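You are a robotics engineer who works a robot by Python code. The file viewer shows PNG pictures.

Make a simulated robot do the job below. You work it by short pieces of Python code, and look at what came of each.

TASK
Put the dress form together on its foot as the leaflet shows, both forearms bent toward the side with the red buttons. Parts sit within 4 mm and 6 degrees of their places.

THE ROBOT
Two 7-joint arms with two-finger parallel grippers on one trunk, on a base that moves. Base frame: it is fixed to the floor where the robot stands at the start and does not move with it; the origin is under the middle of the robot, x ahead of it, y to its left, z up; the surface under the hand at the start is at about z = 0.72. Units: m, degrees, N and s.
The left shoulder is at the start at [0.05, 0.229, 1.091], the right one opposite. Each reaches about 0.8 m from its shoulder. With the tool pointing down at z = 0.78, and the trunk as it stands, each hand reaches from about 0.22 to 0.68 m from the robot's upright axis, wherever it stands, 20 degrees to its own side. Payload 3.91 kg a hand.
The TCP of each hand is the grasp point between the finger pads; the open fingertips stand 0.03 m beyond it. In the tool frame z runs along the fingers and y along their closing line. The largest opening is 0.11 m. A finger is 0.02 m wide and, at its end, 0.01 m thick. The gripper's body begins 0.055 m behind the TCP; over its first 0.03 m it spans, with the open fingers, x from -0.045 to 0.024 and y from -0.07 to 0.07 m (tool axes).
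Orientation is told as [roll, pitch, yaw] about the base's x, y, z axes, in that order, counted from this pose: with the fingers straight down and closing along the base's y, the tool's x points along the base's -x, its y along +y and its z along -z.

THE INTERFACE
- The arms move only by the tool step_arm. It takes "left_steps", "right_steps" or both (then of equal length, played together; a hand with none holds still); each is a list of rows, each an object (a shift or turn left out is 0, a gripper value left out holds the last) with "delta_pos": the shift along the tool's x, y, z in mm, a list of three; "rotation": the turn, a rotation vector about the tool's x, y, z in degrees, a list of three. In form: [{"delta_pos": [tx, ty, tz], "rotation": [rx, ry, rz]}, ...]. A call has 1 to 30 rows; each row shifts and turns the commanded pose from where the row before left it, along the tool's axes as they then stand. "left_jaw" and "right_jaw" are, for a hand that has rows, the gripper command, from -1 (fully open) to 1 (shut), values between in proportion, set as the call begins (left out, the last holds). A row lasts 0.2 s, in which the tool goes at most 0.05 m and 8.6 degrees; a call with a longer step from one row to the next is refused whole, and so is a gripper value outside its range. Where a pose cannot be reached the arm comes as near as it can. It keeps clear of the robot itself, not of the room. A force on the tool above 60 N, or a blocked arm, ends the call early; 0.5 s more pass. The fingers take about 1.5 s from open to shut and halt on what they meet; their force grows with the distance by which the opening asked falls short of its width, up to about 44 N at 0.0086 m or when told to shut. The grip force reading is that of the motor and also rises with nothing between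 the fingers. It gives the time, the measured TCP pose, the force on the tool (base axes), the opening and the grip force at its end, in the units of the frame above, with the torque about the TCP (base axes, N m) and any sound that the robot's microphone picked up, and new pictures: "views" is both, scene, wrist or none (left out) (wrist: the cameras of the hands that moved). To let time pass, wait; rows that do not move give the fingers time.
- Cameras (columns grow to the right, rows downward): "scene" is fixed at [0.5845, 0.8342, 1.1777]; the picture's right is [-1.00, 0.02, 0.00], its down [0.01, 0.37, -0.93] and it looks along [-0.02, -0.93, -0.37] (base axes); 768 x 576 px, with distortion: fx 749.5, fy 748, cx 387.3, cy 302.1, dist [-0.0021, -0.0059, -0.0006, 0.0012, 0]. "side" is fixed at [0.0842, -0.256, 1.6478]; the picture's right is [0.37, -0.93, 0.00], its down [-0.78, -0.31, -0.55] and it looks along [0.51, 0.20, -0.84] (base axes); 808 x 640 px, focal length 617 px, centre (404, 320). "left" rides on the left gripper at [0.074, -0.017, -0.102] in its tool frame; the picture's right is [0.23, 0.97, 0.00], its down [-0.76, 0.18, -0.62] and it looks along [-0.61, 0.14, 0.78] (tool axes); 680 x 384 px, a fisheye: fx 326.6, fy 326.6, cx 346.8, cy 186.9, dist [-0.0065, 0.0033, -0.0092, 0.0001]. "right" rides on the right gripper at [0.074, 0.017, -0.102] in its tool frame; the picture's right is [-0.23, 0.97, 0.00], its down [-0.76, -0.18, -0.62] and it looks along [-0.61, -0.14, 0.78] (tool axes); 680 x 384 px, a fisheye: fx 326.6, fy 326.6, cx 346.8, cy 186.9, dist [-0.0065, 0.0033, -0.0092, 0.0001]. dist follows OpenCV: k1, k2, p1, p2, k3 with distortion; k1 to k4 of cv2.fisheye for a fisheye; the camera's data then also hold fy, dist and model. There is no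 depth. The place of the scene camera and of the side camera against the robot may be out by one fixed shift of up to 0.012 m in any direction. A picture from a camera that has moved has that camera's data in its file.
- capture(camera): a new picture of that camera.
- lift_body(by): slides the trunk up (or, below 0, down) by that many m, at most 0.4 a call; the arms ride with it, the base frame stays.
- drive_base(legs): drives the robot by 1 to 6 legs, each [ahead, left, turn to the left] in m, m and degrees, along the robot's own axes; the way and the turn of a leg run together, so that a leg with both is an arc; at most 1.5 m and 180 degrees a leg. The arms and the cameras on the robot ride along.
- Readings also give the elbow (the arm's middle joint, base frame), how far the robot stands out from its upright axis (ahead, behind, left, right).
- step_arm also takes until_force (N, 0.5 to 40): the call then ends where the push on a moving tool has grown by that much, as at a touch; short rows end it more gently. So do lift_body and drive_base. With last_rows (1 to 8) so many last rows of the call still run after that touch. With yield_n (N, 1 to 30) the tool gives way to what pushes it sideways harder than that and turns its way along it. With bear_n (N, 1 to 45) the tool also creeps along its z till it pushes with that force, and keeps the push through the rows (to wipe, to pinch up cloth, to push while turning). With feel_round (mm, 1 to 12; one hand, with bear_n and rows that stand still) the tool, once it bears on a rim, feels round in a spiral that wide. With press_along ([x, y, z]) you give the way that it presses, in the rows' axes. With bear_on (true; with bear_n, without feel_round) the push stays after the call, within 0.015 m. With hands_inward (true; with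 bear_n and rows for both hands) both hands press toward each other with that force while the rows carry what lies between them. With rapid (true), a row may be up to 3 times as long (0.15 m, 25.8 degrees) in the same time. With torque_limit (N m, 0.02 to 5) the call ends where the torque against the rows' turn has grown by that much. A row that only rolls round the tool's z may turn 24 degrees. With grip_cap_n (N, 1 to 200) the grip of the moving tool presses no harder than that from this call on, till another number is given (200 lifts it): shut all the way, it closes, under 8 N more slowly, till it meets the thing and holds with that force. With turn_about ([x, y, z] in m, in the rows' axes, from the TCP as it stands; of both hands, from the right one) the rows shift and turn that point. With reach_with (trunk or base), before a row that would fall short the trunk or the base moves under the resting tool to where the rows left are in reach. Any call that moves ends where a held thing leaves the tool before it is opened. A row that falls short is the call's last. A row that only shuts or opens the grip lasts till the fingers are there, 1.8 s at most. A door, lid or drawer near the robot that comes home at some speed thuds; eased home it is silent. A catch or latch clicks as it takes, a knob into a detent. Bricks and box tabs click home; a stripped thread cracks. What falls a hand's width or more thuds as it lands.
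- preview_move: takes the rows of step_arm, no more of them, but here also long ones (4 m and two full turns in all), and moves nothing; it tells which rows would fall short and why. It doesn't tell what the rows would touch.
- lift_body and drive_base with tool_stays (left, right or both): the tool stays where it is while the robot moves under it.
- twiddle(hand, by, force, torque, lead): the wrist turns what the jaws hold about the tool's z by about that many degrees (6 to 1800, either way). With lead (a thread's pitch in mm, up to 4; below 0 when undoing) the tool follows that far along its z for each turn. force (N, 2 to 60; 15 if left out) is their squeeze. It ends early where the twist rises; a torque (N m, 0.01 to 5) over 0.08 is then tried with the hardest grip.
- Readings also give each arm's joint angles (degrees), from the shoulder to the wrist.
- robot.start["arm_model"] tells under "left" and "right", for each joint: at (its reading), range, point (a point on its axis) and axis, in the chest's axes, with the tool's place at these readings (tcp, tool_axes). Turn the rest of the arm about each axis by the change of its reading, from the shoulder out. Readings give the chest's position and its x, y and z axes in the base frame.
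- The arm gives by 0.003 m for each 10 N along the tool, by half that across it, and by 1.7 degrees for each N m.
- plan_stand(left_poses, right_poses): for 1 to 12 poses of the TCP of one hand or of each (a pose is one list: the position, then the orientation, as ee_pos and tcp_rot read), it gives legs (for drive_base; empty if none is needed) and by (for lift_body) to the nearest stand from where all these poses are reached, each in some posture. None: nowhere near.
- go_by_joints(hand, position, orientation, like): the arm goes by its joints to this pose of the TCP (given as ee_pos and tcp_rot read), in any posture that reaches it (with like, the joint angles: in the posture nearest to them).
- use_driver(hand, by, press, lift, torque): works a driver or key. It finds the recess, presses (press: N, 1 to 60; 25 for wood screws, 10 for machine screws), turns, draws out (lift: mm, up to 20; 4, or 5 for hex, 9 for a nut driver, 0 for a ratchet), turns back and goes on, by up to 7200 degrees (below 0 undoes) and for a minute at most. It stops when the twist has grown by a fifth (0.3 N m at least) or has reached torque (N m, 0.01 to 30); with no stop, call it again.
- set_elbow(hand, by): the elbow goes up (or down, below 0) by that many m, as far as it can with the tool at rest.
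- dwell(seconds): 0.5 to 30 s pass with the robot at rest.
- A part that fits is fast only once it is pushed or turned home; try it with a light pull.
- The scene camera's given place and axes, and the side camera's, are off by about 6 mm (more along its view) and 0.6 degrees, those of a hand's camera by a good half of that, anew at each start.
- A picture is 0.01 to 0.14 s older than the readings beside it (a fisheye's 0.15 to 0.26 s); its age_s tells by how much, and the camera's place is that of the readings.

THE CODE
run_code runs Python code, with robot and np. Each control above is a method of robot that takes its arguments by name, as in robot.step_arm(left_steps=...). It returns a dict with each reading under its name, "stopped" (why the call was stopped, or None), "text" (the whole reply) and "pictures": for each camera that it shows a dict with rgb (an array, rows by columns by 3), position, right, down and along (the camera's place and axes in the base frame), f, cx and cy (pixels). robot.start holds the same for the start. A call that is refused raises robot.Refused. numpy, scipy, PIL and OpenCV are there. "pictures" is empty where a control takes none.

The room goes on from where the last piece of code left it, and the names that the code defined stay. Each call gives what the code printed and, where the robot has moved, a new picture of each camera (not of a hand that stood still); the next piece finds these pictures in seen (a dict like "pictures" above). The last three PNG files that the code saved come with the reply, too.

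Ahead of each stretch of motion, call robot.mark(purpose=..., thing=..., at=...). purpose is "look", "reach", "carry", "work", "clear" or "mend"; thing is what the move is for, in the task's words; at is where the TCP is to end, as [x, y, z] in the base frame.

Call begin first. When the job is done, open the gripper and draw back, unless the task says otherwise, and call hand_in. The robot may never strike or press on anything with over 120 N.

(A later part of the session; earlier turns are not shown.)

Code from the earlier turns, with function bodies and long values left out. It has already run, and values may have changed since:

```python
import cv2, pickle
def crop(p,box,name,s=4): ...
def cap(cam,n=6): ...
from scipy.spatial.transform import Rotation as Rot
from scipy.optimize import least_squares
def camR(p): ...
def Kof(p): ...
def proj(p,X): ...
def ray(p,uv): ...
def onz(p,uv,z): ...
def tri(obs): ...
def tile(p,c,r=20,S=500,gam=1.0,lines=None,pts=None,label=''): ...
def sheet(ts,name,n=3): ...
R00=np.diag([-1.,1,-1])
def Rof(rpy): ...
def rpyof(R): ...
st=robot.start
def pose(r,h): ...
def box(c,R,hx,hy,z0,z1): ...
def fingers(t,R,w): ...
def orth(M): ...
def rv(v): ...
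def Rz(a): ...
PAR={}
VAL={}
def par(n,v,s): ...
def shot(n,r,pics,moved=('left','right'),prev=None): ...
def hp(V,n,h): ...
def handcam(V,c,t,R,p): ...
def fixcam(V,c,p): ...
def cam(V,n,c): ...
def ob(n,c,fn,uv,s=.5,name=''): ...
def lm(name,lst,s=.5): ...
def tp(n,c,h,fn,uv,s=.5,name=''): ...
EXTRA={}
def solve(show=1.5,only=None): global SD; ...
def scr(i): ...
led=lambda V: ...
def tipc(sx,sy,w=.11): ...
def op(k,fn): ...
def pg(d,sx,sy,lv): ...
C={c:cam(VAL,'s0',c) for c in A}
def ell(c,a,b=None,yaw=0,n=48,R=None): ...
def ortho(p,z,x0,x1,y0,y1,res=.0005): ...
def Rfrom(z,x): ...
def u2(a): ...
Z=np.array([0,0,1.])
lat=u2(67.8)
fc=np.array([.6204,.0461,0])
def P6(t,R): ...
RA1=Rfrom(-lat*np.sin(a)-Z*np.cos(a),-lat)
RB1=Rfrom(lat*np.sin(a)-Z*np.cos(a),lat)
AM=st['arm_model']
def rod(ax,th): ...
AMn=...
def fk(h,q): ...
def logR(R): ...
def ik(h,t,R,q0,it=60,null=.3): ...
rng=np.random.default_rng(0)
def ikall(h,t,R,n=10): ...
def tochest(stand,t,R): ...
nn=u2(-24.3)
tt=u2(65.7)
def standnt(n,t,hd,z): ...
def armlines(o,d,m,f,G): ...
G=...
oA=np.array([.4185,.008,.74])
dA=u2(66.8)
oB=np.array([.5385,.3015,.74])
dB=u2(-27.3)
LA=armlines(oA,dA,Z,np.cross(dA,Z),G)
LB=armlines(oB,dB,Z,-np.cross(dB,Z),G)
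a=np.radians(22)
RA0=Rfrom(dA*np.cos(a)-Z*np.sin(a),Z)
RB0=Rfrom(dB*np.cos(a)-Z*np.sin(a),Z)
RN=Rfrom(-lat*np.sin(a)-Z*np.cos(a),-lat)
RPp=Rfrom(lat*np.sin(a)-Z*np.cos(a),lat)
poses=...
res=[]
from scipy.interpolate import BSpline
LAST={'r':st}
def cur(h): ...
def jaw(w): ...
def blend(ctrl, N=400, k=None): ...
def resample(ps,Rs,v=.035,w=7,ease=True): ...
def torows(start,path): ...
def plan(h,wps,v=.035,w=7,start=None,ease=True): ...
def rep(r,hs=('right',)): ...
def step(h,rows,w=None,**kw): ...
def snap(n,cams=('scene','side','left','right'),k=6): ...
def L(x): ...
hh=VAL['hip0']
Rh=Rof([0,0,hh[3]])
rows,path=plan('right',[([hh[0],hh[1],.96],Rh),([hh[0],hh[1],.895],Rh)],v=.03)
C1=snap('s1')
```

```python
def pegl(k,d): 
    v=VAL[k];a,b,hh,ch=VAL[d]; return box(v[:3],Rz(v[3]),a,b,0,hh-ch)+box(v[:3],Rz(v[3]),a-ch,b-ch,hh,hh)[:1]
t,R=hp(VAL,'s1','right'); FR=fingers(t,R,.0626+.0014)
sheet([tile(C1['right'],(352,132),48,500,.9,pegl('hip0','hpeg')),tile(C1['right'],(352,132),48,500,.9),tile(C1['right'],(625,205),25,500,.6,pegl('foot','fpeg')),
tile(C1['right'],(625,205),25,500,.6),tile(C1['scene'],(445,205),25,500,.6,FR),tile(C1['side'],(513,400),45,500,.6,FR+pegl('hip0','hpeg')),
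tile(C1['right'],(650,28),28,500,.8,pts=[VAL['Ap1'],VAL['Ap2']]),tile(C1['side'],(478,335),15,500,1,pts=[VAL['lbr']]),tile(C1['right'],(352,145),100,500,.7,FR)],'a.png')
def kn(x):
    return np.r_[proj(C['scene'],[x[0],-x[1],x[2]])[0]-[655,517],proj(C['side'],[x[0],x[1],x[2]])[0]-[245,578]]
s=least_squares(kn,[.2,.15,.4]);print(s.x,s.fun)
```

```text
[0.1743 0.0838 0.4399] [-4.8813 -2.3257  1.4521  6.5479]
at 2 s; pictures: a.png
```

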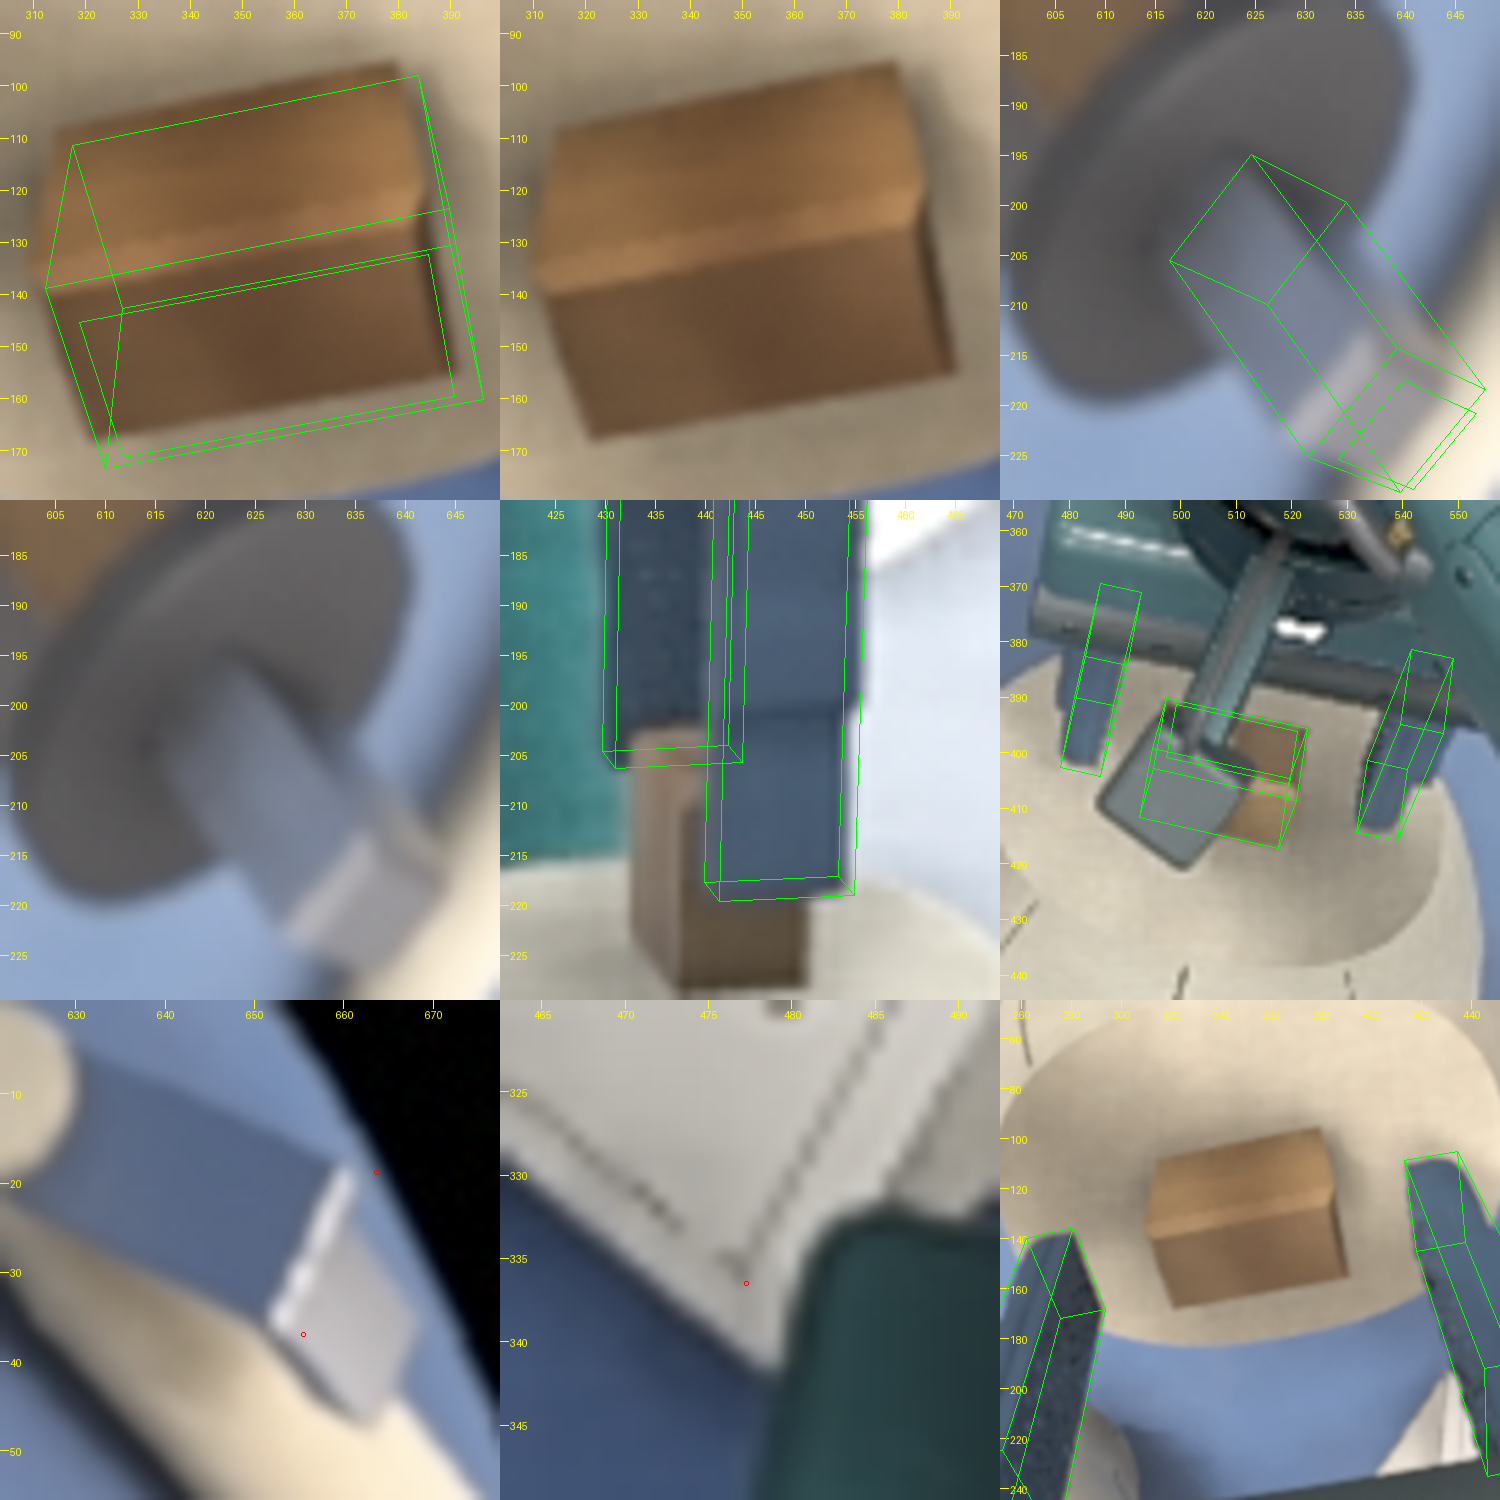

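```python
for sx,sy,lv,uv,s in [(-1,1,0,(379.7,95),1),(-1,-1,0,(314,108.2),1),(-1,-1,1,(308.8,134.5),1.3),(-1,1,1,(385.3,119.5),1.3),(-1,-1,2,(312.5,140.5),1.3),(-1,1,2,(383,126.5),1.3),(1,1,1,(391.8,155.3),1),(1,-1,1,(320.8,168.5),1)]:
    ob('s1','right',op('hip0',pg('hpeg',sx,sy,lv)),uv,s,f'hpeg{sx}{sy}{lv}')
for sx,sy,lv,uv,s in [(-1,-1,0,(622.3,195.2),.8),(1,-1,0,(615,205.3),1),(-1,-1,1,(636,212.3),.8),(1,-1,1,(627.6,223),.8),(-1,1,1,(644.8,217),1)]:
    ob('s1','right',op('foot',pg('fpeg',sx,sy,lv)),uv,s,f'fpeg{sx}{sy}{lv}')
lm('Ap1',[('s1','right',(660.5,18))],.8);lm('Ap2',[('s1','right',(652.3,36.5))],.8);lm('lbr',[('s1','side',(477.3,336.2))],.7)
tp('s1','scene','right',tipc(-1,1,.0626),(440.2,218),[.5,1.],'tip');tp('s1','side','right',tipc(1,1,.0626),(485.3,403),.8,'tip');tp('s1','side','right',tipc(1,-1,.0626),(531.3,413.3),.8,'tip')
solve()
for k in ['hip0','hpeg','foot','fpeg','tip','s1_right','right_t','right_r','knob','lbr']: print(k,VAL[k],SD[k])
t,R=hp(VAL,'s1','right');print(t,R.T@(VAL['hip0'][:3]-t))
```

```text
cost 70.74094823657816 n 244
 res s0 scene hpeg-1-12 [0.4 1.2]
hip0 [ 0.4835 -0.2606  0.8424  7.5541] [0.0006 0.0005 0.0017 0.5055]
hpeg [0.0099 0.0178 0.0308 0.002 ] [0.0002 0.0002 0.0006 0.0003]
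foot [  0.6207   0.0458   0.792  -22.0758] [0.0009 0.0008 0.0019 1.0703]
fpeg [0.0081 0.0133 0.0341 0.0023] [0.0003 0.0004 0.0006 0.0004]
tip [0.0097 0.0299 0.001 ] [0.0002 0.0015 0.0003]
s1_right [0.0004 0.0005 0.0007 0.0338 0.0029 0.0496] [0.0005 0.0005 0.0005 0.0744 0.0776 0.071 ]
right_t [ 0.0035 -0.0007 -0.0039] [0.0006 0.0002 0.0015]
right_r [ 0.0488  0.0968 -0.1652] [0.0796 0.1774 0.0957]
knob [ 0.7057 -0.3806  0.9551] [0.0015 0.0014 0.0022]
lbr [ 0.6541 -0.1751  0.7266] [0.0012 0.001  0.0021]
[ 0.4838 -0.2611  0.8955] [0.0001 0.0006 0.0531]
at 2 s; pictures: none, as the robot has not moved
```

```python
robot.mark(purpose='reach',thing='hips of the dress form',at=[.4835,-.2606,.876])
r=step('right',[{'delta_pos':[0,.4,12]},{'delta_pos':[0,.2,7.5]}],w=.046)
r=step('right',[{}],w=0)
C2=snap('s2',('scene','right','side'),4)
F0=np.array(r['right_contact_force'])
if .03<r['right_width']<.038:
    robot.mark(purpose='carry',thing='hips of the dress form',at=[.6207,.0458,.948])
    r=rep(robot.lift_body(by=.155)); print(r['text'])
    C3=snap('s3')
    sheet([tile(C2['right'],(352,160),70,700,.9,pegl('hip0','hpeg')),tile(C3['right'],(352,160),70,700,.9)],'a.png')
```

```text
t 2.7 stopped None chest [-0.0004, -0.0004, 1.0927]
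right [0.4835, -0.2591, 0.877] [-0.2, 0.1, 7.6] F [0.4, 0.4, -0.4] T [-0.02, -0.01, 0.0] w 0.0464 0.0 q [75.4, 50.3, -75.0, 96.7, -98.8, 94.9, -142.8]
["right joints allow a turn about the tool's z of: [320.0, -30.0]"]
t 3.4 stopped None chest [-0.0004, -0.0004, 1.0927]
right [0.4834, -0.2592, 0.8769] [-0.2, 0.1, 7.6] F [-0.3, -1.1, -0.1] T [0.04, -0.05, -0.02] w 0.0354 44.1 q [75.4, 50.4, -75.0, 96.8, -98.8, 94.9, -142.7]
['left_mean force: [-0.11, -0.13, 0.22]', 'right_mean force: [-0.08, -0.53, -0.02]', "right joints allow a turn about the tool's z of: [320.0, -30.0]"]
t 5.8 stopped None chest [0.0005, -0.0002, 1.2457]
right [0.483, -0.2588, 1.0299] [-0.2, 0.2, 7.6] F [-0.1, -0.8, -2.5] T [-0.02, 0.02, -0.01] w 0.0354 43.7 q [76.4, 50.4, -76.0, 96.7, -98.2, 94.6, -142.7]
time: 5.8
left_ee_pos: [0.446, 0.1788, 1.2142]
left_tcp_rot: [0.0, 0.0, 0.1]
left_contact_force: [0.7, -0.3, 0.2]
left_torque: [-0.02, 0.01, 0.0]
left_width: 0.11
left_finger_force: 0.0
left_joint angles: [101.1, 40.5, -75.5, 98.2, -77.8, 110.0, -118.9]
left_elbow: [0.2945, 0.415, 1.2989]
right_ee_pos: [0.483, -0.2588, 1.0299]
right_tcp_rot: [-0.2, 0.2, 7.6]
right_contact_force: [-0.1, -0.8, -2.5]
right_torque: [-0.02, 0.02, -0.01]
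right_width: 0.0354
right_finger_force: 43.7
right_joint angles: [76.4, 50.4, -76.0, 96.7, -98.2, 94.6, -142.7]
right_elbow: [0.2589, -0.454, 1.2002]
trunk travel left (down, up): [-0.466, 0.037]
robot x, y, heading: [-0.0011, 0.0, -0.2]
stands out: [0.532, 0.295, 0.483, 0.524]
chest position: [0.0005, -0.0002, 1.2457]
chest axes: [[1.0, 0.0, -0.0004], [0.0, 1.0, 0.0002], [0.0004, -0.0002, 1.0]]
at 6 s; pictures: scene, right, left, side, a.png
```

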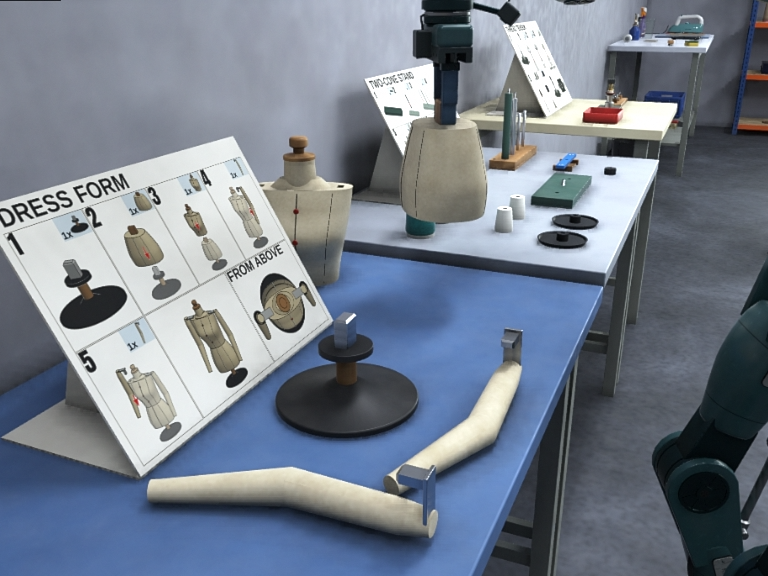

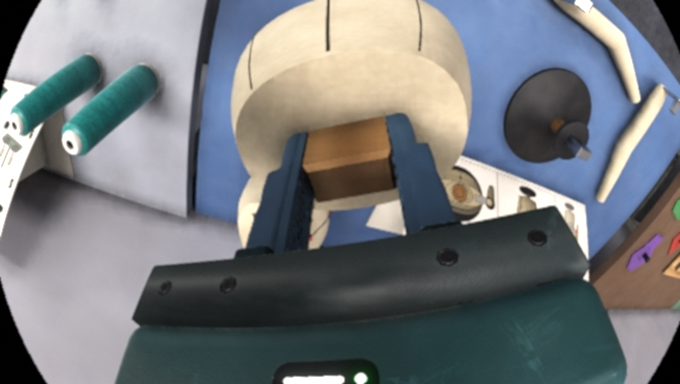

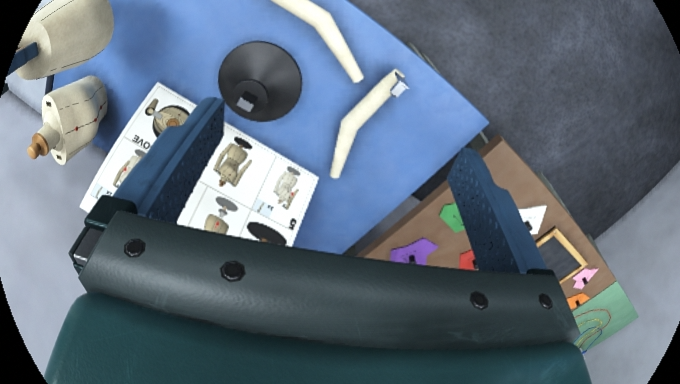

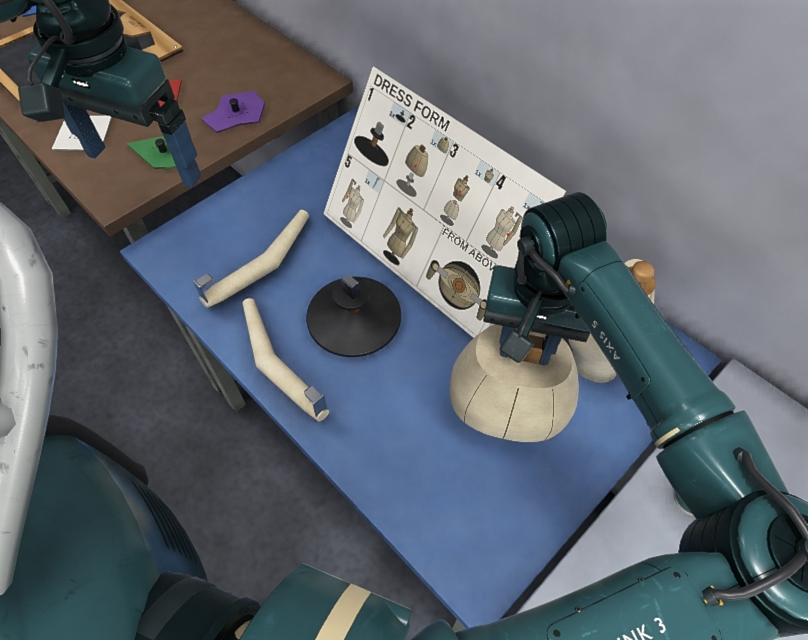

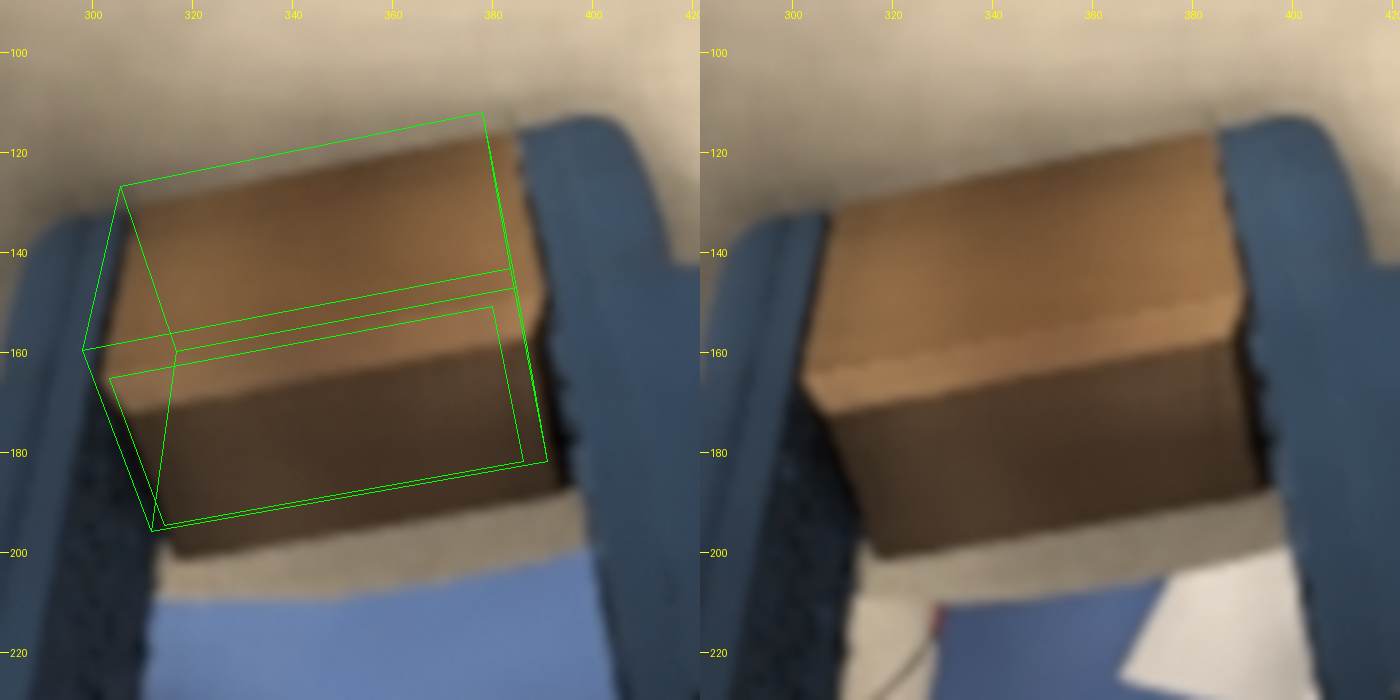

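```python
def prev(h,wps,off=np.zeros(3),show=True):
    rows=torows(cur(h),[(np.array(t)-off,R) for t,R in wps]); r=robot.preview_move(**{h+'_steps':rows})
    if show: print(h,len(rows),r['text'])
    return r
def armtool(psi,th,a=22):
    # psi: heading of the upper arm when lying (= way the hook points when hung); th: how far it is tipped down
    e=np.radians(a+th); return Rfrom(u2(psi)*np.cos(e)-Z*np.sin(e),u2(psi)*np.sin(e)+Z*np.cos(e))
off=np.array([.13,.05,0])
Y=lambda y:Rof([0,0,y])
WR=[([.613,-.209,1.03],Y(7.6)),([.62,.046,1.0],Y(-22)),([.62,.046,.947],Y(-22)),([.62,.046,1.02],Y(-22)),([.66,-.25,1.06],Y(-45)),([.705,-.38,1.04],Y(-55)),([.705,-.38,.96],Y(-55)),([.68,-.35,1.15],Y(-50)),([.62,-.2,1.21],Y(-20)),([.62,.046,1.21],Y(17.6)),([.62,.046,1.15],Y(17.6)),([.62,.046,1.21],Y(17.6)),
([.5,-.1,1.1],Rot.from_matrix([Y(17.6),armtool(66.8,0)]).mean([.7,.3]).as_matrix()),([.43,-.08,.95],Rot.from_matrix([Y(17.6),armtool(66.8,0)]).mean([.3,.7]).as_matrix()),([.40,-.04,.78],armtool(66.8,0)),([.42,.015,.75],armtool(66.8,0)),
([.44,.06,.9],armtool(66.8,35)),([.48,.15,1.06],armtool(20,80)),([.58,.25,1.11],armtool(-60,90)),(fc+lat*.15+Z*1.11,armtool(-112.2,90)),(fc+lat*.1+Z*1.07,armtool(-112.2,90))]
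r=prev('right',WR,off); print(r.keys())
WL=[([.576,.229,1.214],Y(0)),([.54,.33,1.0],Rot.from_matrix([Y(0),armtool(-27.3,0)]).mean([.6,.4]).as_matrix()),([.5,.32,.78],armtool(-27.3,0)),([.545,.298,.75],armtool(-27.3,0)),([.57,.28,.9],armtool(-27.3,35)),([.52,.2,1.08],armtool(0,80)),([.44,.05,1.11],armtool(40,90)),([.5,-.09,1.11],armtool(67.8,90)),(fc-lat*.13+Z*1.11,armtool(67.8,90)),(fc-lat*.1+Z*1.07,armtool(67.8,90))]
prev('left',WL,off)
def sim(h,wps,stand,q=None,n=6):
    q=np.array(LAST['r'][h+'_joint angles']) if q is None else q; s=wps[0]
    for w in wps:
        ps,Rs=blend([(np.array(s[0]),s[1]),(np.array(w[0]),w[1])],n+1)
        for t,R in zip(ps[1:],Rs[1:]): q,e,mg,el=ik(h,*tochest(stand,t,R),q,12,.1)
        print(np.round(w[0],2),q.round(0),round(e,4),round(mg),el.round(2)); s=w
sim('right',WR,[.13,.05,0,1.246]); sim('left',WL,[.13,.05,0,1.246])
sheet([tile(C3['left'],(248,98),20,500,.5,pegl('foot','fpeg')),tile(C3['left'],(248,98),20,500,.5),tile(C3['right'],(578,146),20,500,.5,pegl('foot','fpeg')),
tile(C3['left'],(65,133),40,500,.9,pts=[VAL[k] for k in ['but1','but2','slotN','slotF','knob']]),tile(C3['left'],(160,87),15,500,1,pts=[VAL['lbr']]),tile(C3['left'],(316,179),15,500,1,pts=[VAL['lbl']]),
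tile(C3['right'],(44,135),35,500,1,pts=[VAL['cone1'],VAL['cone2']]),tile(C3['side'],(78,83),15,500,.7,pts=[hp(VAL,'s3','left')[0]+hp(VAL,'s3','left')[1]@VAL['led']]),tile(C3['left'],(400,85),15,500,1,pts=[VAL['Bp1'],VAL['Bp2']])],'a.png')
```

```text
right 21 right hand would fall short: row 19, 20, 21 (row 19: the arm would meet the other arm; short by 0.145 m and 77.0 degrees; another posture of the arm reaches the last pose; with reach_with the robot looks for a place from which the rows are in reach)
dict_keys(['stopped', 'text', 'right hand would fall short', 'pictures'])
left 10 every row is in reach
[ 0.61 -0.21  1.03] [  82.   51.  -83.   97.  -95.   91. -142.] 0.0 24 [ 0.26 -0.46 -0.03]
[0.62 0.05 1.  ] [ 83.  12. -90.  79. -96.  87. -91.] 0.0 28 [ 0.36 -0.27 -0.04]
[0.62 0.05 0.95] [ 80.  11. -96.  76. -98.  80. -92.] 0.0 34 [ 0.35 -0.27 -0.06]
[0.62 0.05 1.02] [ 88.  12. -94.  79. -91.  85. -90.] 0.0 30 [ 0.36 -0.27 -0.01]
[ 0.66 -0.25  1.06] [  95.   49.  -97.   82.  -86.   87. -102.] 0.0 28 [ 0.27 -0.45  0.02]
[ 0.7  -0.38  1.04] [  93.   47.  -99.   54.  -84.   85. -119.] 0.0 30 [ 0.28 -0.44  0.01]
[ 0.7  -0.38  0.96] [  84.   45. -100.   50.  -84.   76. -120.] 0.0 39 [ 0.28 -0.43 -0.03]
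[ 0.68 -0.35  1.15] [ 106.   50. -100.   65.  -82.   97. -116.] 0.0 18 [ 0.26 -0.45  0.06]
[ 0.62 -0.2   1.21] [ 119.   45. -104.   88.  -70.   98. -118.] 0.0 17 [ 0.26 -0.43  0.11]
[0.62 0.05 1.21] [ 116.    9. -101.   72.  -63.   92. -137.] 0.0 23 [ 0.33 -0.26  0.13]
[0.62 0.05 1.15] [ 113.   10. -105.   77.  -66.   85. -135.] 0.0 30 [ 0.34 -0.26  0.11]
[0.62 0.05 1.21] [ 118.    8. -104.   72.  -61.   91. -137.] 0.0 24 [ 0.33 -0.26  0.14]
[ 0.5 -0.1  1.1] [ 114.   48. -111.  118.  -65.   74. -117.] 0.0 26 [ 0.25 -0.45  0.08]
[ 0.43 -0.08  0.95] [  64.   73. -109.  127.  -42.   13. -103.] 0.0 17 [ 0.14 -0.52 -0.05]
[ 0.4  -0.04  0.78] [  -1.   48.  -61.  100.  -22.   14. -139.] 0.0 33 [ 0.06 -0.45 -0.22]
[0.42 0.02 0.75] [   4.   37.  -64.   90.  -27.   12. -135.] 0.0 37 [ 0.08 -0.4  -0.26]
[0.44 0.06 0.9 ] [  75.   29. -116.  124.   33.  -47. -129.] 0.0 20 [ 0.32 -0.36 -0.08]
[0.48 0.15 1.06] [  94.   -4.  -94.   84.  105.  -90. -112.] 0.0 19 [ 0.36 -0.18  0.02]
[0.58 0.25 1.11] [ 96. -16. -92.  49. 116. -79. -57.] 0.0 7 [ 0.34 -0.13  0.03]
[0.68 0.18 1.11] [100.  -5. -99.  56. 107. -66.  -9.] 0.0 18 [ 0.35 -0.18  0.05]
[0.66 0.14 1.07] [  97.    6. -101.   72.  101.  -61.   -3.] 0.0 29 [ 0.36 -0.24  0.04]
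[0.58 0.23 1.21] [ 117.   41.  -97.   98.  -68.   98. -123.] 0.0 17 [0.27 0.42 0.11]
[0.54 0.33 1.  ] [  95.   70. -108.  110.  -77.   65. -117.] 0.0 34 [0.17 0.51 0.  ]
[0.5  0.32 0.78] [ -21.   43.  -23.   94.   10.   11. -159.] 0.0 13 [-0.02  0.44 -0.22]
[0.55 0.3  0.75] [ -10.   36.  -27.   83.   -8.   11. -145.] 0.0 27 [ 0.02  0.4  -0.26]
[0.57 0.28 0.9 ] [  39.   63.  -67.  117.   42.  -49. -147.] 0.0 25 [ 0.15  0.5  -0.12]
[0.52 0.2  1.08] [  80.   40.  -74.  109.   97. -106. -110.] 0.0 9 [ 0.3   0.41 -0.04]
[0.44 0.05 1.11] [ 90.  25. -83. 114. 110. -83. -51.] 0.0 30 [0.34 0.34 0.  ]
[ 0.5  -0.09  1.11] [ 95.   3. -88.  89. 104. -73. -27.] 0.0 26 [0.36 0.22 0.03]
[ 0.57 -0.07  1.11] [ 94.   2. -88.  75. 107. -76. -41.] 0.0 25 [0.36 0.22 0.02]
[ 0.58 -0.05  1.07] [ 91.   7. -91.  77. 106. -73. -44.] 0.0 30 [0.36 0.25 0.  ]
at 6 s; pictures: scene, side, a.png
```

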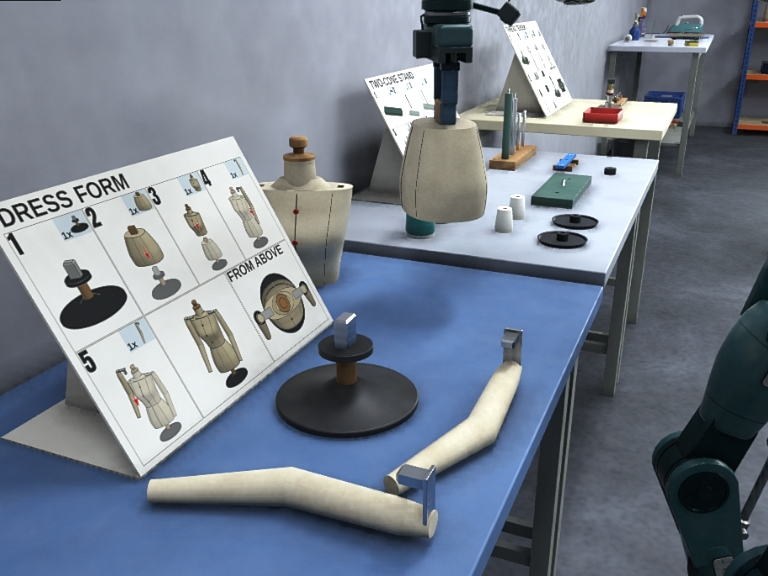

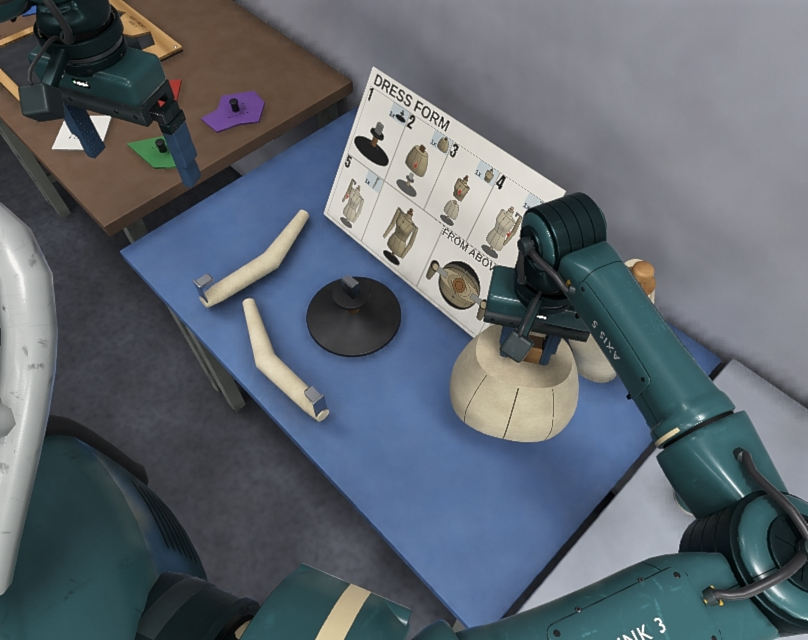

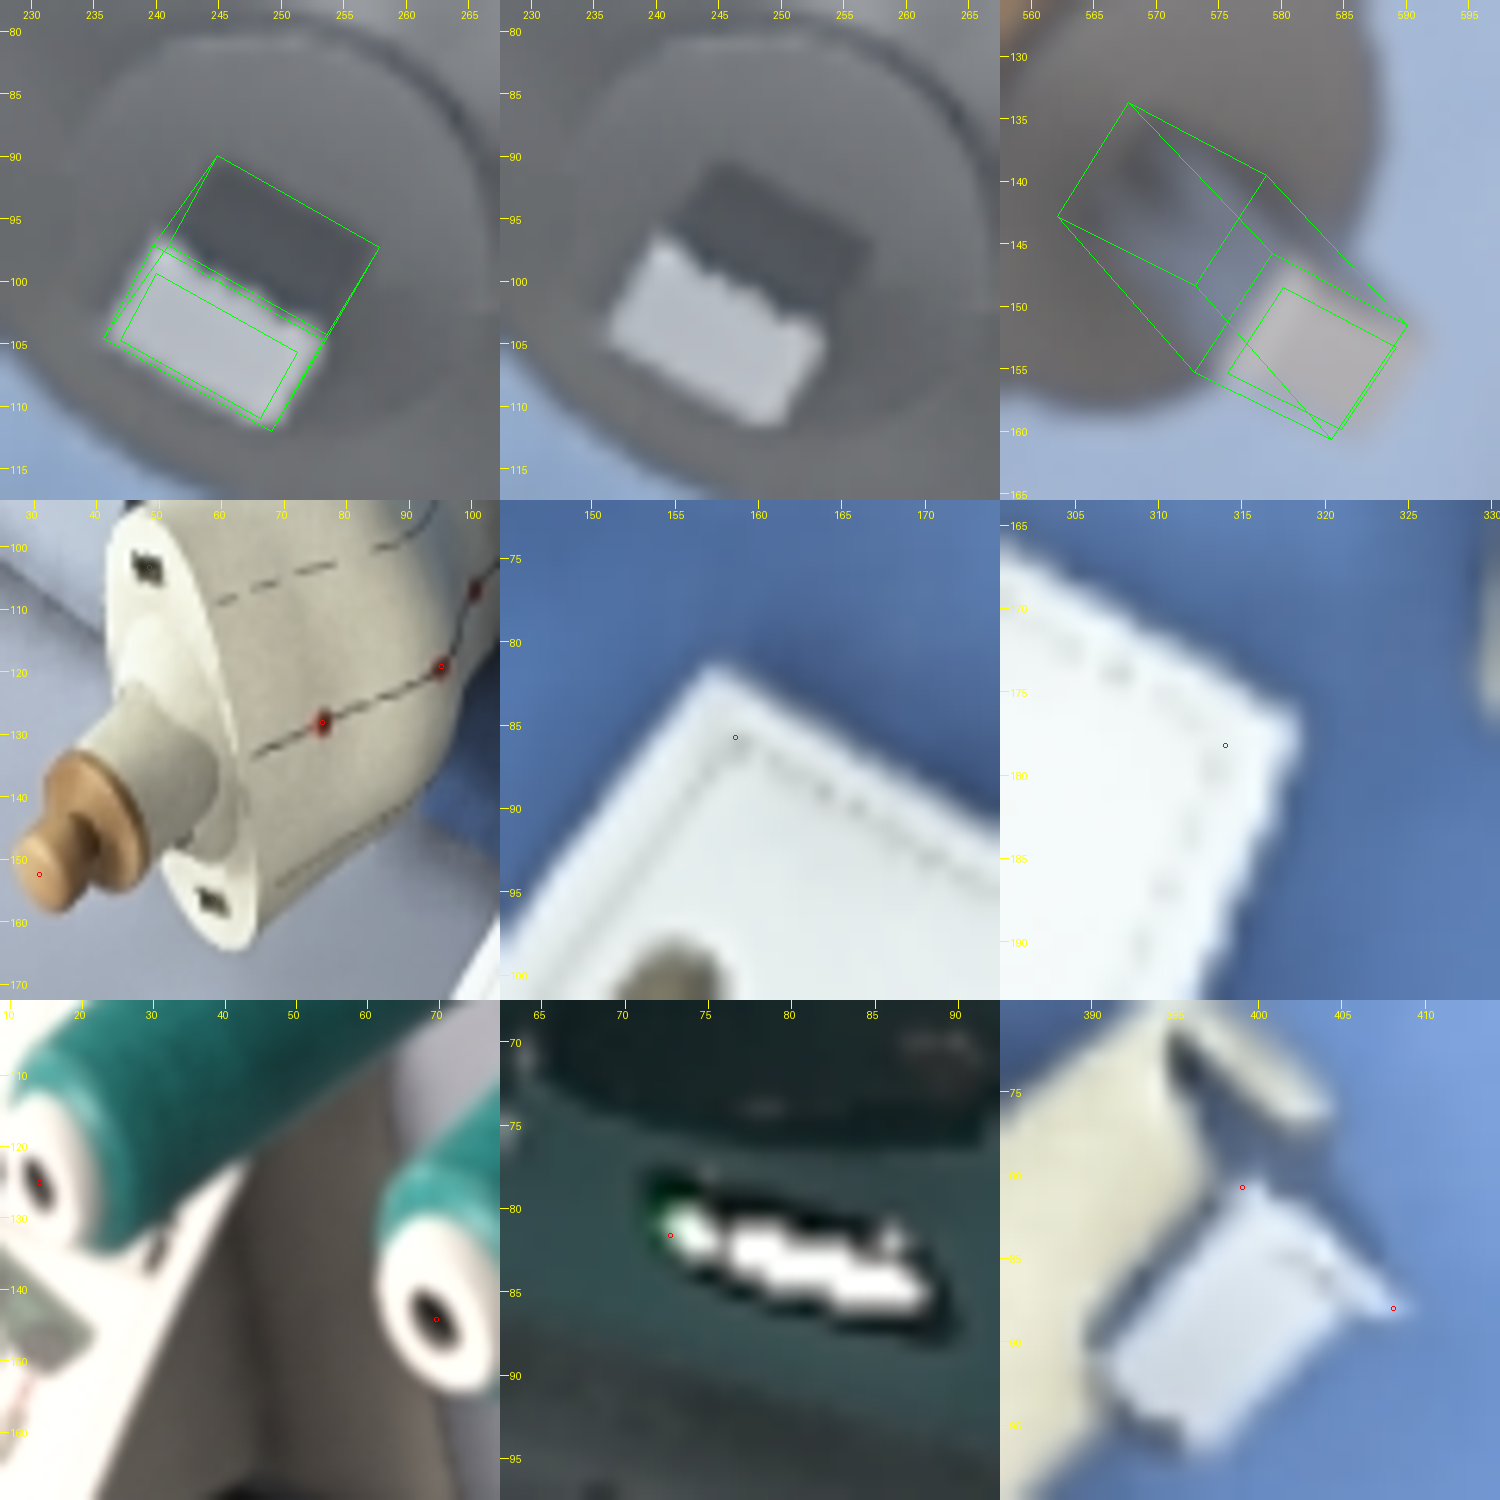

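```python
for k in list(PAR):
    if k[0]=='s' and k.endswith(('_left','_right')): PAR[k]=(PAR[k][0],np.array([.0008]*3+[.08]*3))
l3=lambda u,v:('s3','left',(u,v))
lm('slotN',[l3(48.2,103.2)]);lm('slotF',[l3(58.2,156.8)]);lm('but1',[l3(76,128.2)]);lm('but2',[l3(95,119.3)]);lm('lbr',[l3(158.3,85.7)],.7);lm('lbl',[l3(314,177.8)],.7)
lm('cone1',[('s3','right',(69.3,144.5))]);lm('cone2',[('s3','right',(14,125.3))])
tp('s3','side','left',led,(73.8,81.5),.6,'led')
for sx,sy,lv,uv in [(-1,-1,0,(245,90)),(-1,1,0,(257.8,97)),(-1,-1,1,(240,96.2)),(1,-1,1,(235.7,104.8)),(1,1,1,(249.7,112.2)),(-1,1,1,(254,104))]:
    ob('s3','left',op('foot',pg('fpeg',sx,sy,lv)),uv,.6,f'fpeg{sx}{sy}{lv}')
# hips in the hand
par('hipH',[0,0,.034,0,0,0],[.003,.0004,.003,.2,.4,.3])
def inhand(k,fn): return lambda V:V[k][:3]+rv(V[k][3:])@R00@np.array(fn(V))
for sx,sy,lv,uv,s in [(-1,1,0,(384.5,114.7),1.2),(-1,-1,0,(308.7,130.5),1.2),(-1,-1,1,(301.5,165.5),1),(-1,1,1,(390.7,148),1),(-1,-1,2,(307,173),1),(-1,1,2,(388,156.7),1),(1,1,1,(397,187),1.3),(1,-1,1,(316,202),1.3)]:
    tp('s3','right','right',inhand('hipH',pg('hpeg',sx,sy,lv)),uv,s,f'hpegH{sx}{sy}{lv}')
def same_hip(V):
    t,R=hp(V,'s2','right'); return (R.T@(V['hip0'][:3]-t)-V['hipH'][:3])/np.array([.0003,.001,.0003])
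EXTRA['hip']=same_hip
solve()
for k in ['hip0','hipH','hpeg','foot','fpeg','tip','knob','slotN','slotF','but1','but2','s2_right','s3_right']: print(k,VAL[k],SD[k])
robot.mark(purpose='carry',thing='hips of the dress form',at=[.6207,.0458,.948])
r=rep(robot.drive_base(legs=[[.13,.05,0]]),('left','right')); print(r['robot x, y, heading'])
C4=snap('s4')
t,R=hp(VAL,'s4','right');tl,Rl=hp(VAL,'s4','left')
sheet([tile(C4['scene'],proj(C4['scene'],t)[0],35,500,.6,fingers(t,R,.0364)),tile(C4['right'],proj(C4['right'],VAL['foot'][:3]+[0,0,.015])[0],25,500,.5,pegl('foot','fpeg')),tile(C4['left'],proj(C4['left'],VAL['foot'][:3]+[0,0,.015])[0],25,500,.5,pegl('foot','fpeg')),
tile(C4['side'],proj(C4['side'],tl+Rl@VAL['led'])[0],15,500,.7,pts=[tl+Rl@VAL['led']]),tile(C4['side'],proj(C4['side'],t+R@VAL['led'])[0],15,500,.7,pts=[t+R@VAL['led']]),tile(C4['left'],proj(C4['left'],VAL['lbl'])[0],15,500,1,pts=[VAL['lbl']])],'a.png')
```

```text
cost 92.38445582281857 n 293
 res s3 right righthpegH-1-12 [ 0.9 -1.6]
hip0 [ 0.4838 -0.26    0.843   7.5633] [0.0006 0.0006 0.0015 0.5046]
hipH [-0.0011 -0.0001  0.0316  0.0187  0.206  -0.0674] [0.0006 0.0002 0.0015 0.1893 0.3734 0.2687]
hpeg [0.0099 0.018  0.0311 0.002 ] [0.0002 0.0002 0.0005 0.0002]
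foot [  0.6208   0.0461   0.7931 -21.7198] [0.0009 0.0007 0.0017 0.8991]
fpeg [0.0082 0.0134 0.0339 0.0024] [0.0002 0.0003 0.0006 0.0004]
tip [0.0097 0.0302 0.0008] [0.0002 0.0013 0.0003]
knob [ 0.7054 -0.3798  0.9561] [0.0014 0.0014 0.002 ]
slotN [ 0.6401 -0.3743  0.8778] [0.001  0.0011 0.0018]
slotF [ 0.7712 -0.3857  0.8779] [0.002  0.0031 0.0024]
but1 [ 0.7105 -0.3316  0.8478] [0.0011 0.0012 0.0018]
but2 [ 0.712  -0.3089  0.8025] [0.0011 0.0012 0.0019]
s2_right [-0.0006 -0.0006 -0.0013 -0.0032  0.0034 -0.0002] [0.0006 0.0007 0.0007 0.08   0.0799 0.08  ]
s3_right [-0.      0.     -0.      0.0001  0.0008 -0.0016] [0.0006 0.0007 0.0007 0.0747 0.0793 0.0746]
t 11.7 stopped stopped in leg 1: the robot was blocked (the scanner: something stands in the base's way); the commanded pose is now the measured one chest [0.1218, 0.0467, 1.2461]
left [0.5672, 0.2276, 1.2151] [0.0, 0.0, 0.2] F [0.9, 0.3, -0.4] T [0.0, 0.0, 0.01] w 0.11 0.1 q [101.2, 40.5, -75.5, 98.2, -77.8, 110.1, -119.0]
right [0.606, -0.212, 1.0322] [-0.2, 0.1, 7.8] F [0.4, 0.4, -2.5] T [-0.03, 0.03, -0.02] w 0.0354 43.7 q [76.5, 50.4, -76.0, 96.7, -98.2, 94.7, -142.7]
['stops so far: 1', "stopped in leg 1: the robot was blocked (the scanner: something stands in the base's way); the commanded pose is now the measured one"]
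[0.1235, 0.046, 0.0]
at 12 s; pictures: scene, right, left, side, a.png
```

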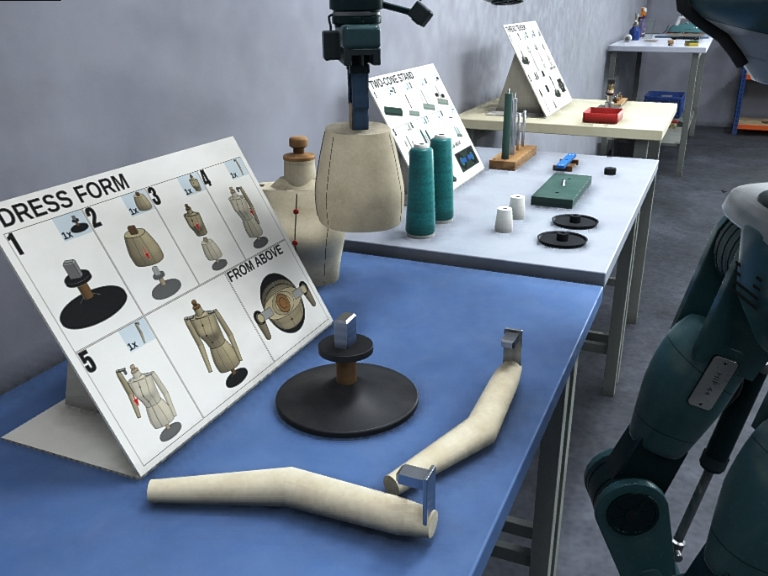

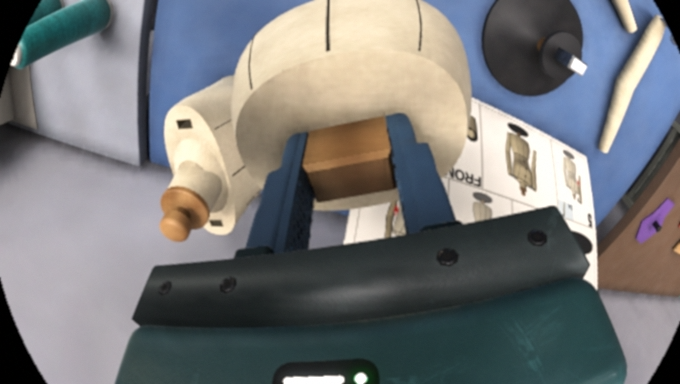

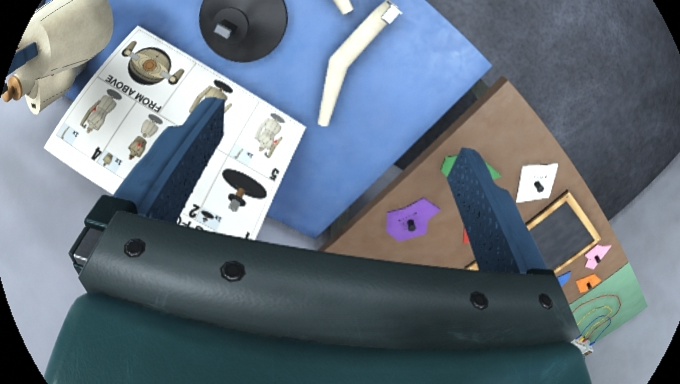

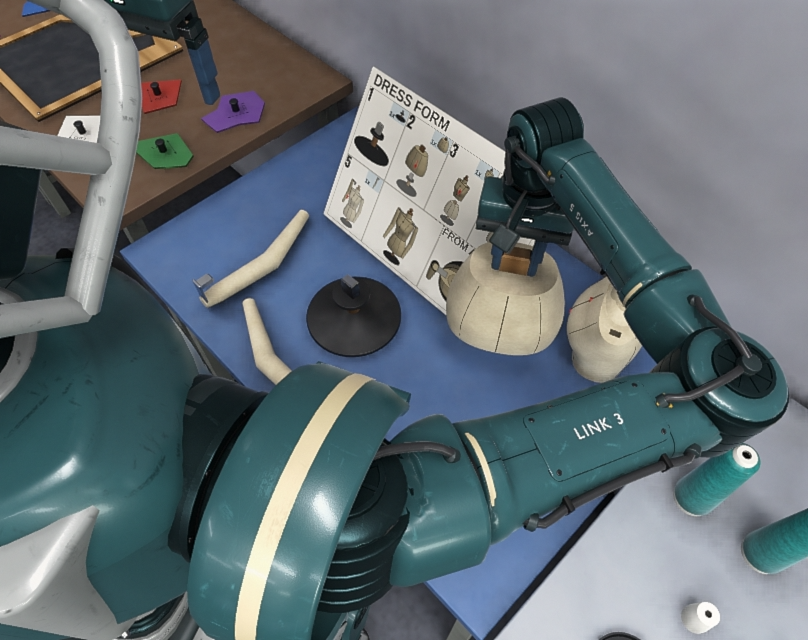

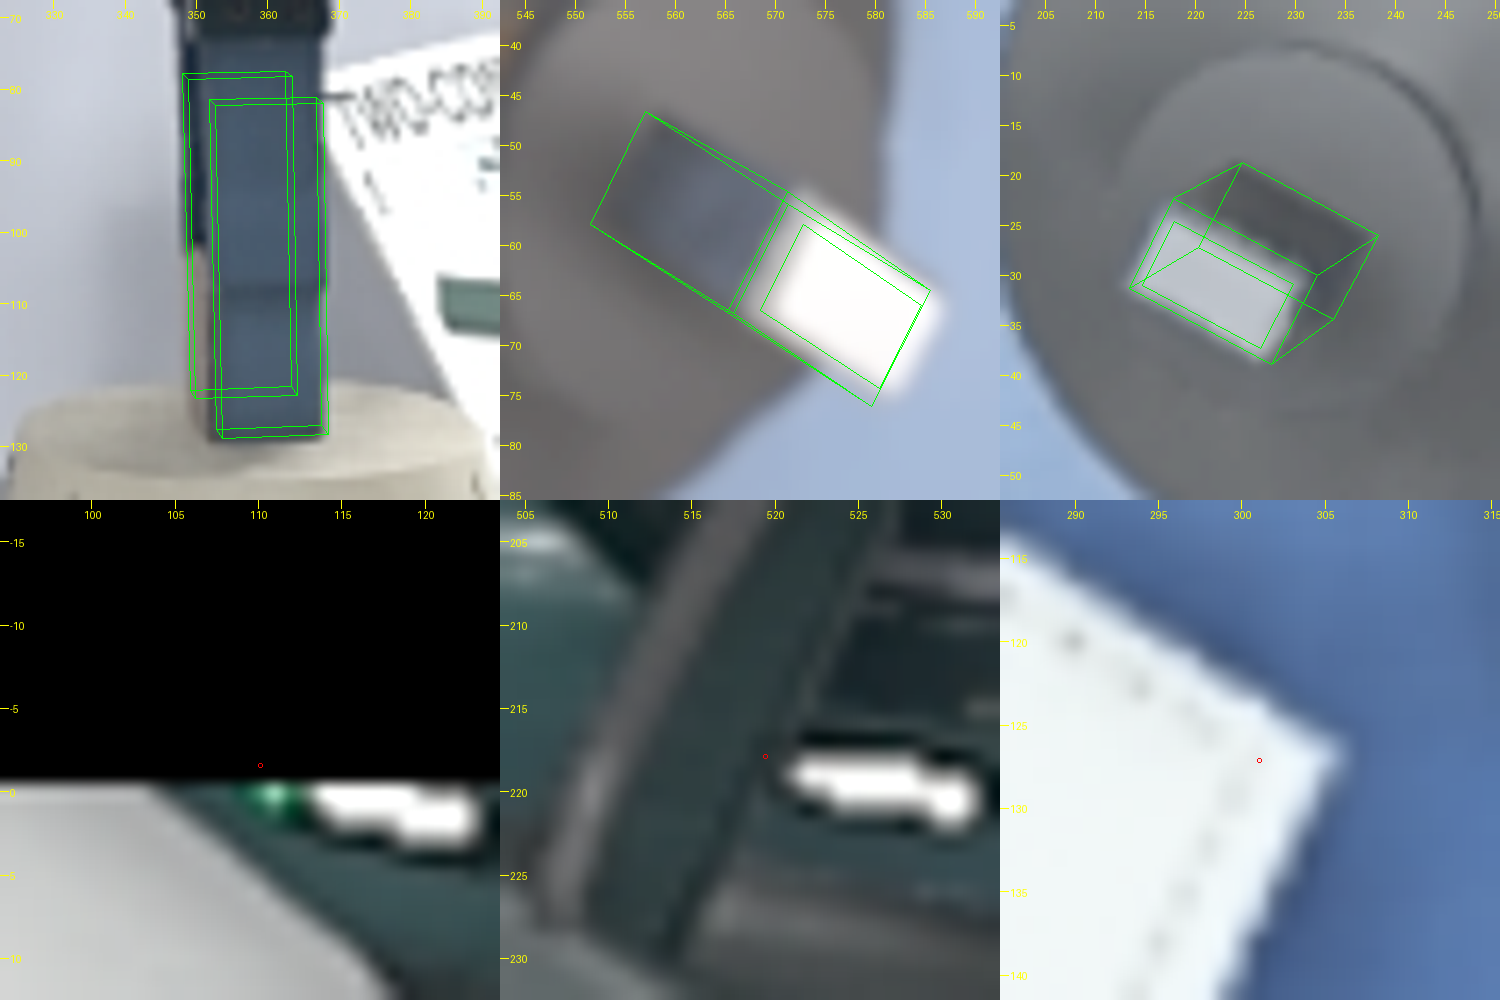

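```python
f=VAL['foot']; Rf=Rof([0,0,f[3]]); 
tgt=np.array([f[0],f[1],.836+.1215])-Rf@VAL['hipH'][:3]
rows,path=plan('right',[(tgt+[0,0,.025],Rf),(tgt,Rf)],v=.035)
print(tgt,len(rows),robot.preview_move(right_steps=rows)['text'])
robot.mark(purpose='carry',thing='hips of the dress form',at=L([tgt[0],tgt[1],.946]))
r=step('right',rows)
C5=snap('s5')
t,R=hp(VAL,'s5','right'); hc=t+R@VAL['hipH'][:3]; Rb=R@R00; print(t,hc,hc-Rb[:,2]*.1215)
LH=[ell(hc,.045,.06,R=Rb),ell(hc-Rb[:,2]*.1215,.06,.082,R=Rb)]
sheet([tile(C5['scene'],(345,260),100,750,.8,LH+pegl('foot','fpeg')+fingers(t,R,.0364)),tile(C5['left'],proj(C5['left'],hc-[0,0,.04])[0],90,750,.8,LH),tile(C5['side'],proj(C5['side'],hc-[0,0,.04])[0],70,750,.8,LH),tile(C4['right'],(200,180),70,750,.9,pts=[VAL[k] for k in ['slotN','slotF','knob']])],'a.png',2)
```

```text
[0.6198 0.0466 0.9891] 10 every row is in reach
t 14.0 stopped None chest [0.1218, 0.0468, 1.2461]
right [0.6194, 0.0476, 0.9874] [-0.1, -0.1, -21.6] F [0.3, 0.8, -3.3] T [0.02, 0.01, -0.04] w 0.0354 43.8 q [75.1, 9.6, -80.8, 75.4, -106.0, 92.7, -94.1]
["right joints allow a turn about the tool's z of: [280.0, -80.0]", 'stops so far: 1']
[0.6196 0.0471 0.9864] [0.6206 0.0466 0.9548] [0.6207 0.0464 0.8333]
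at 14 s; pictures: scene, right, side, a.png
```

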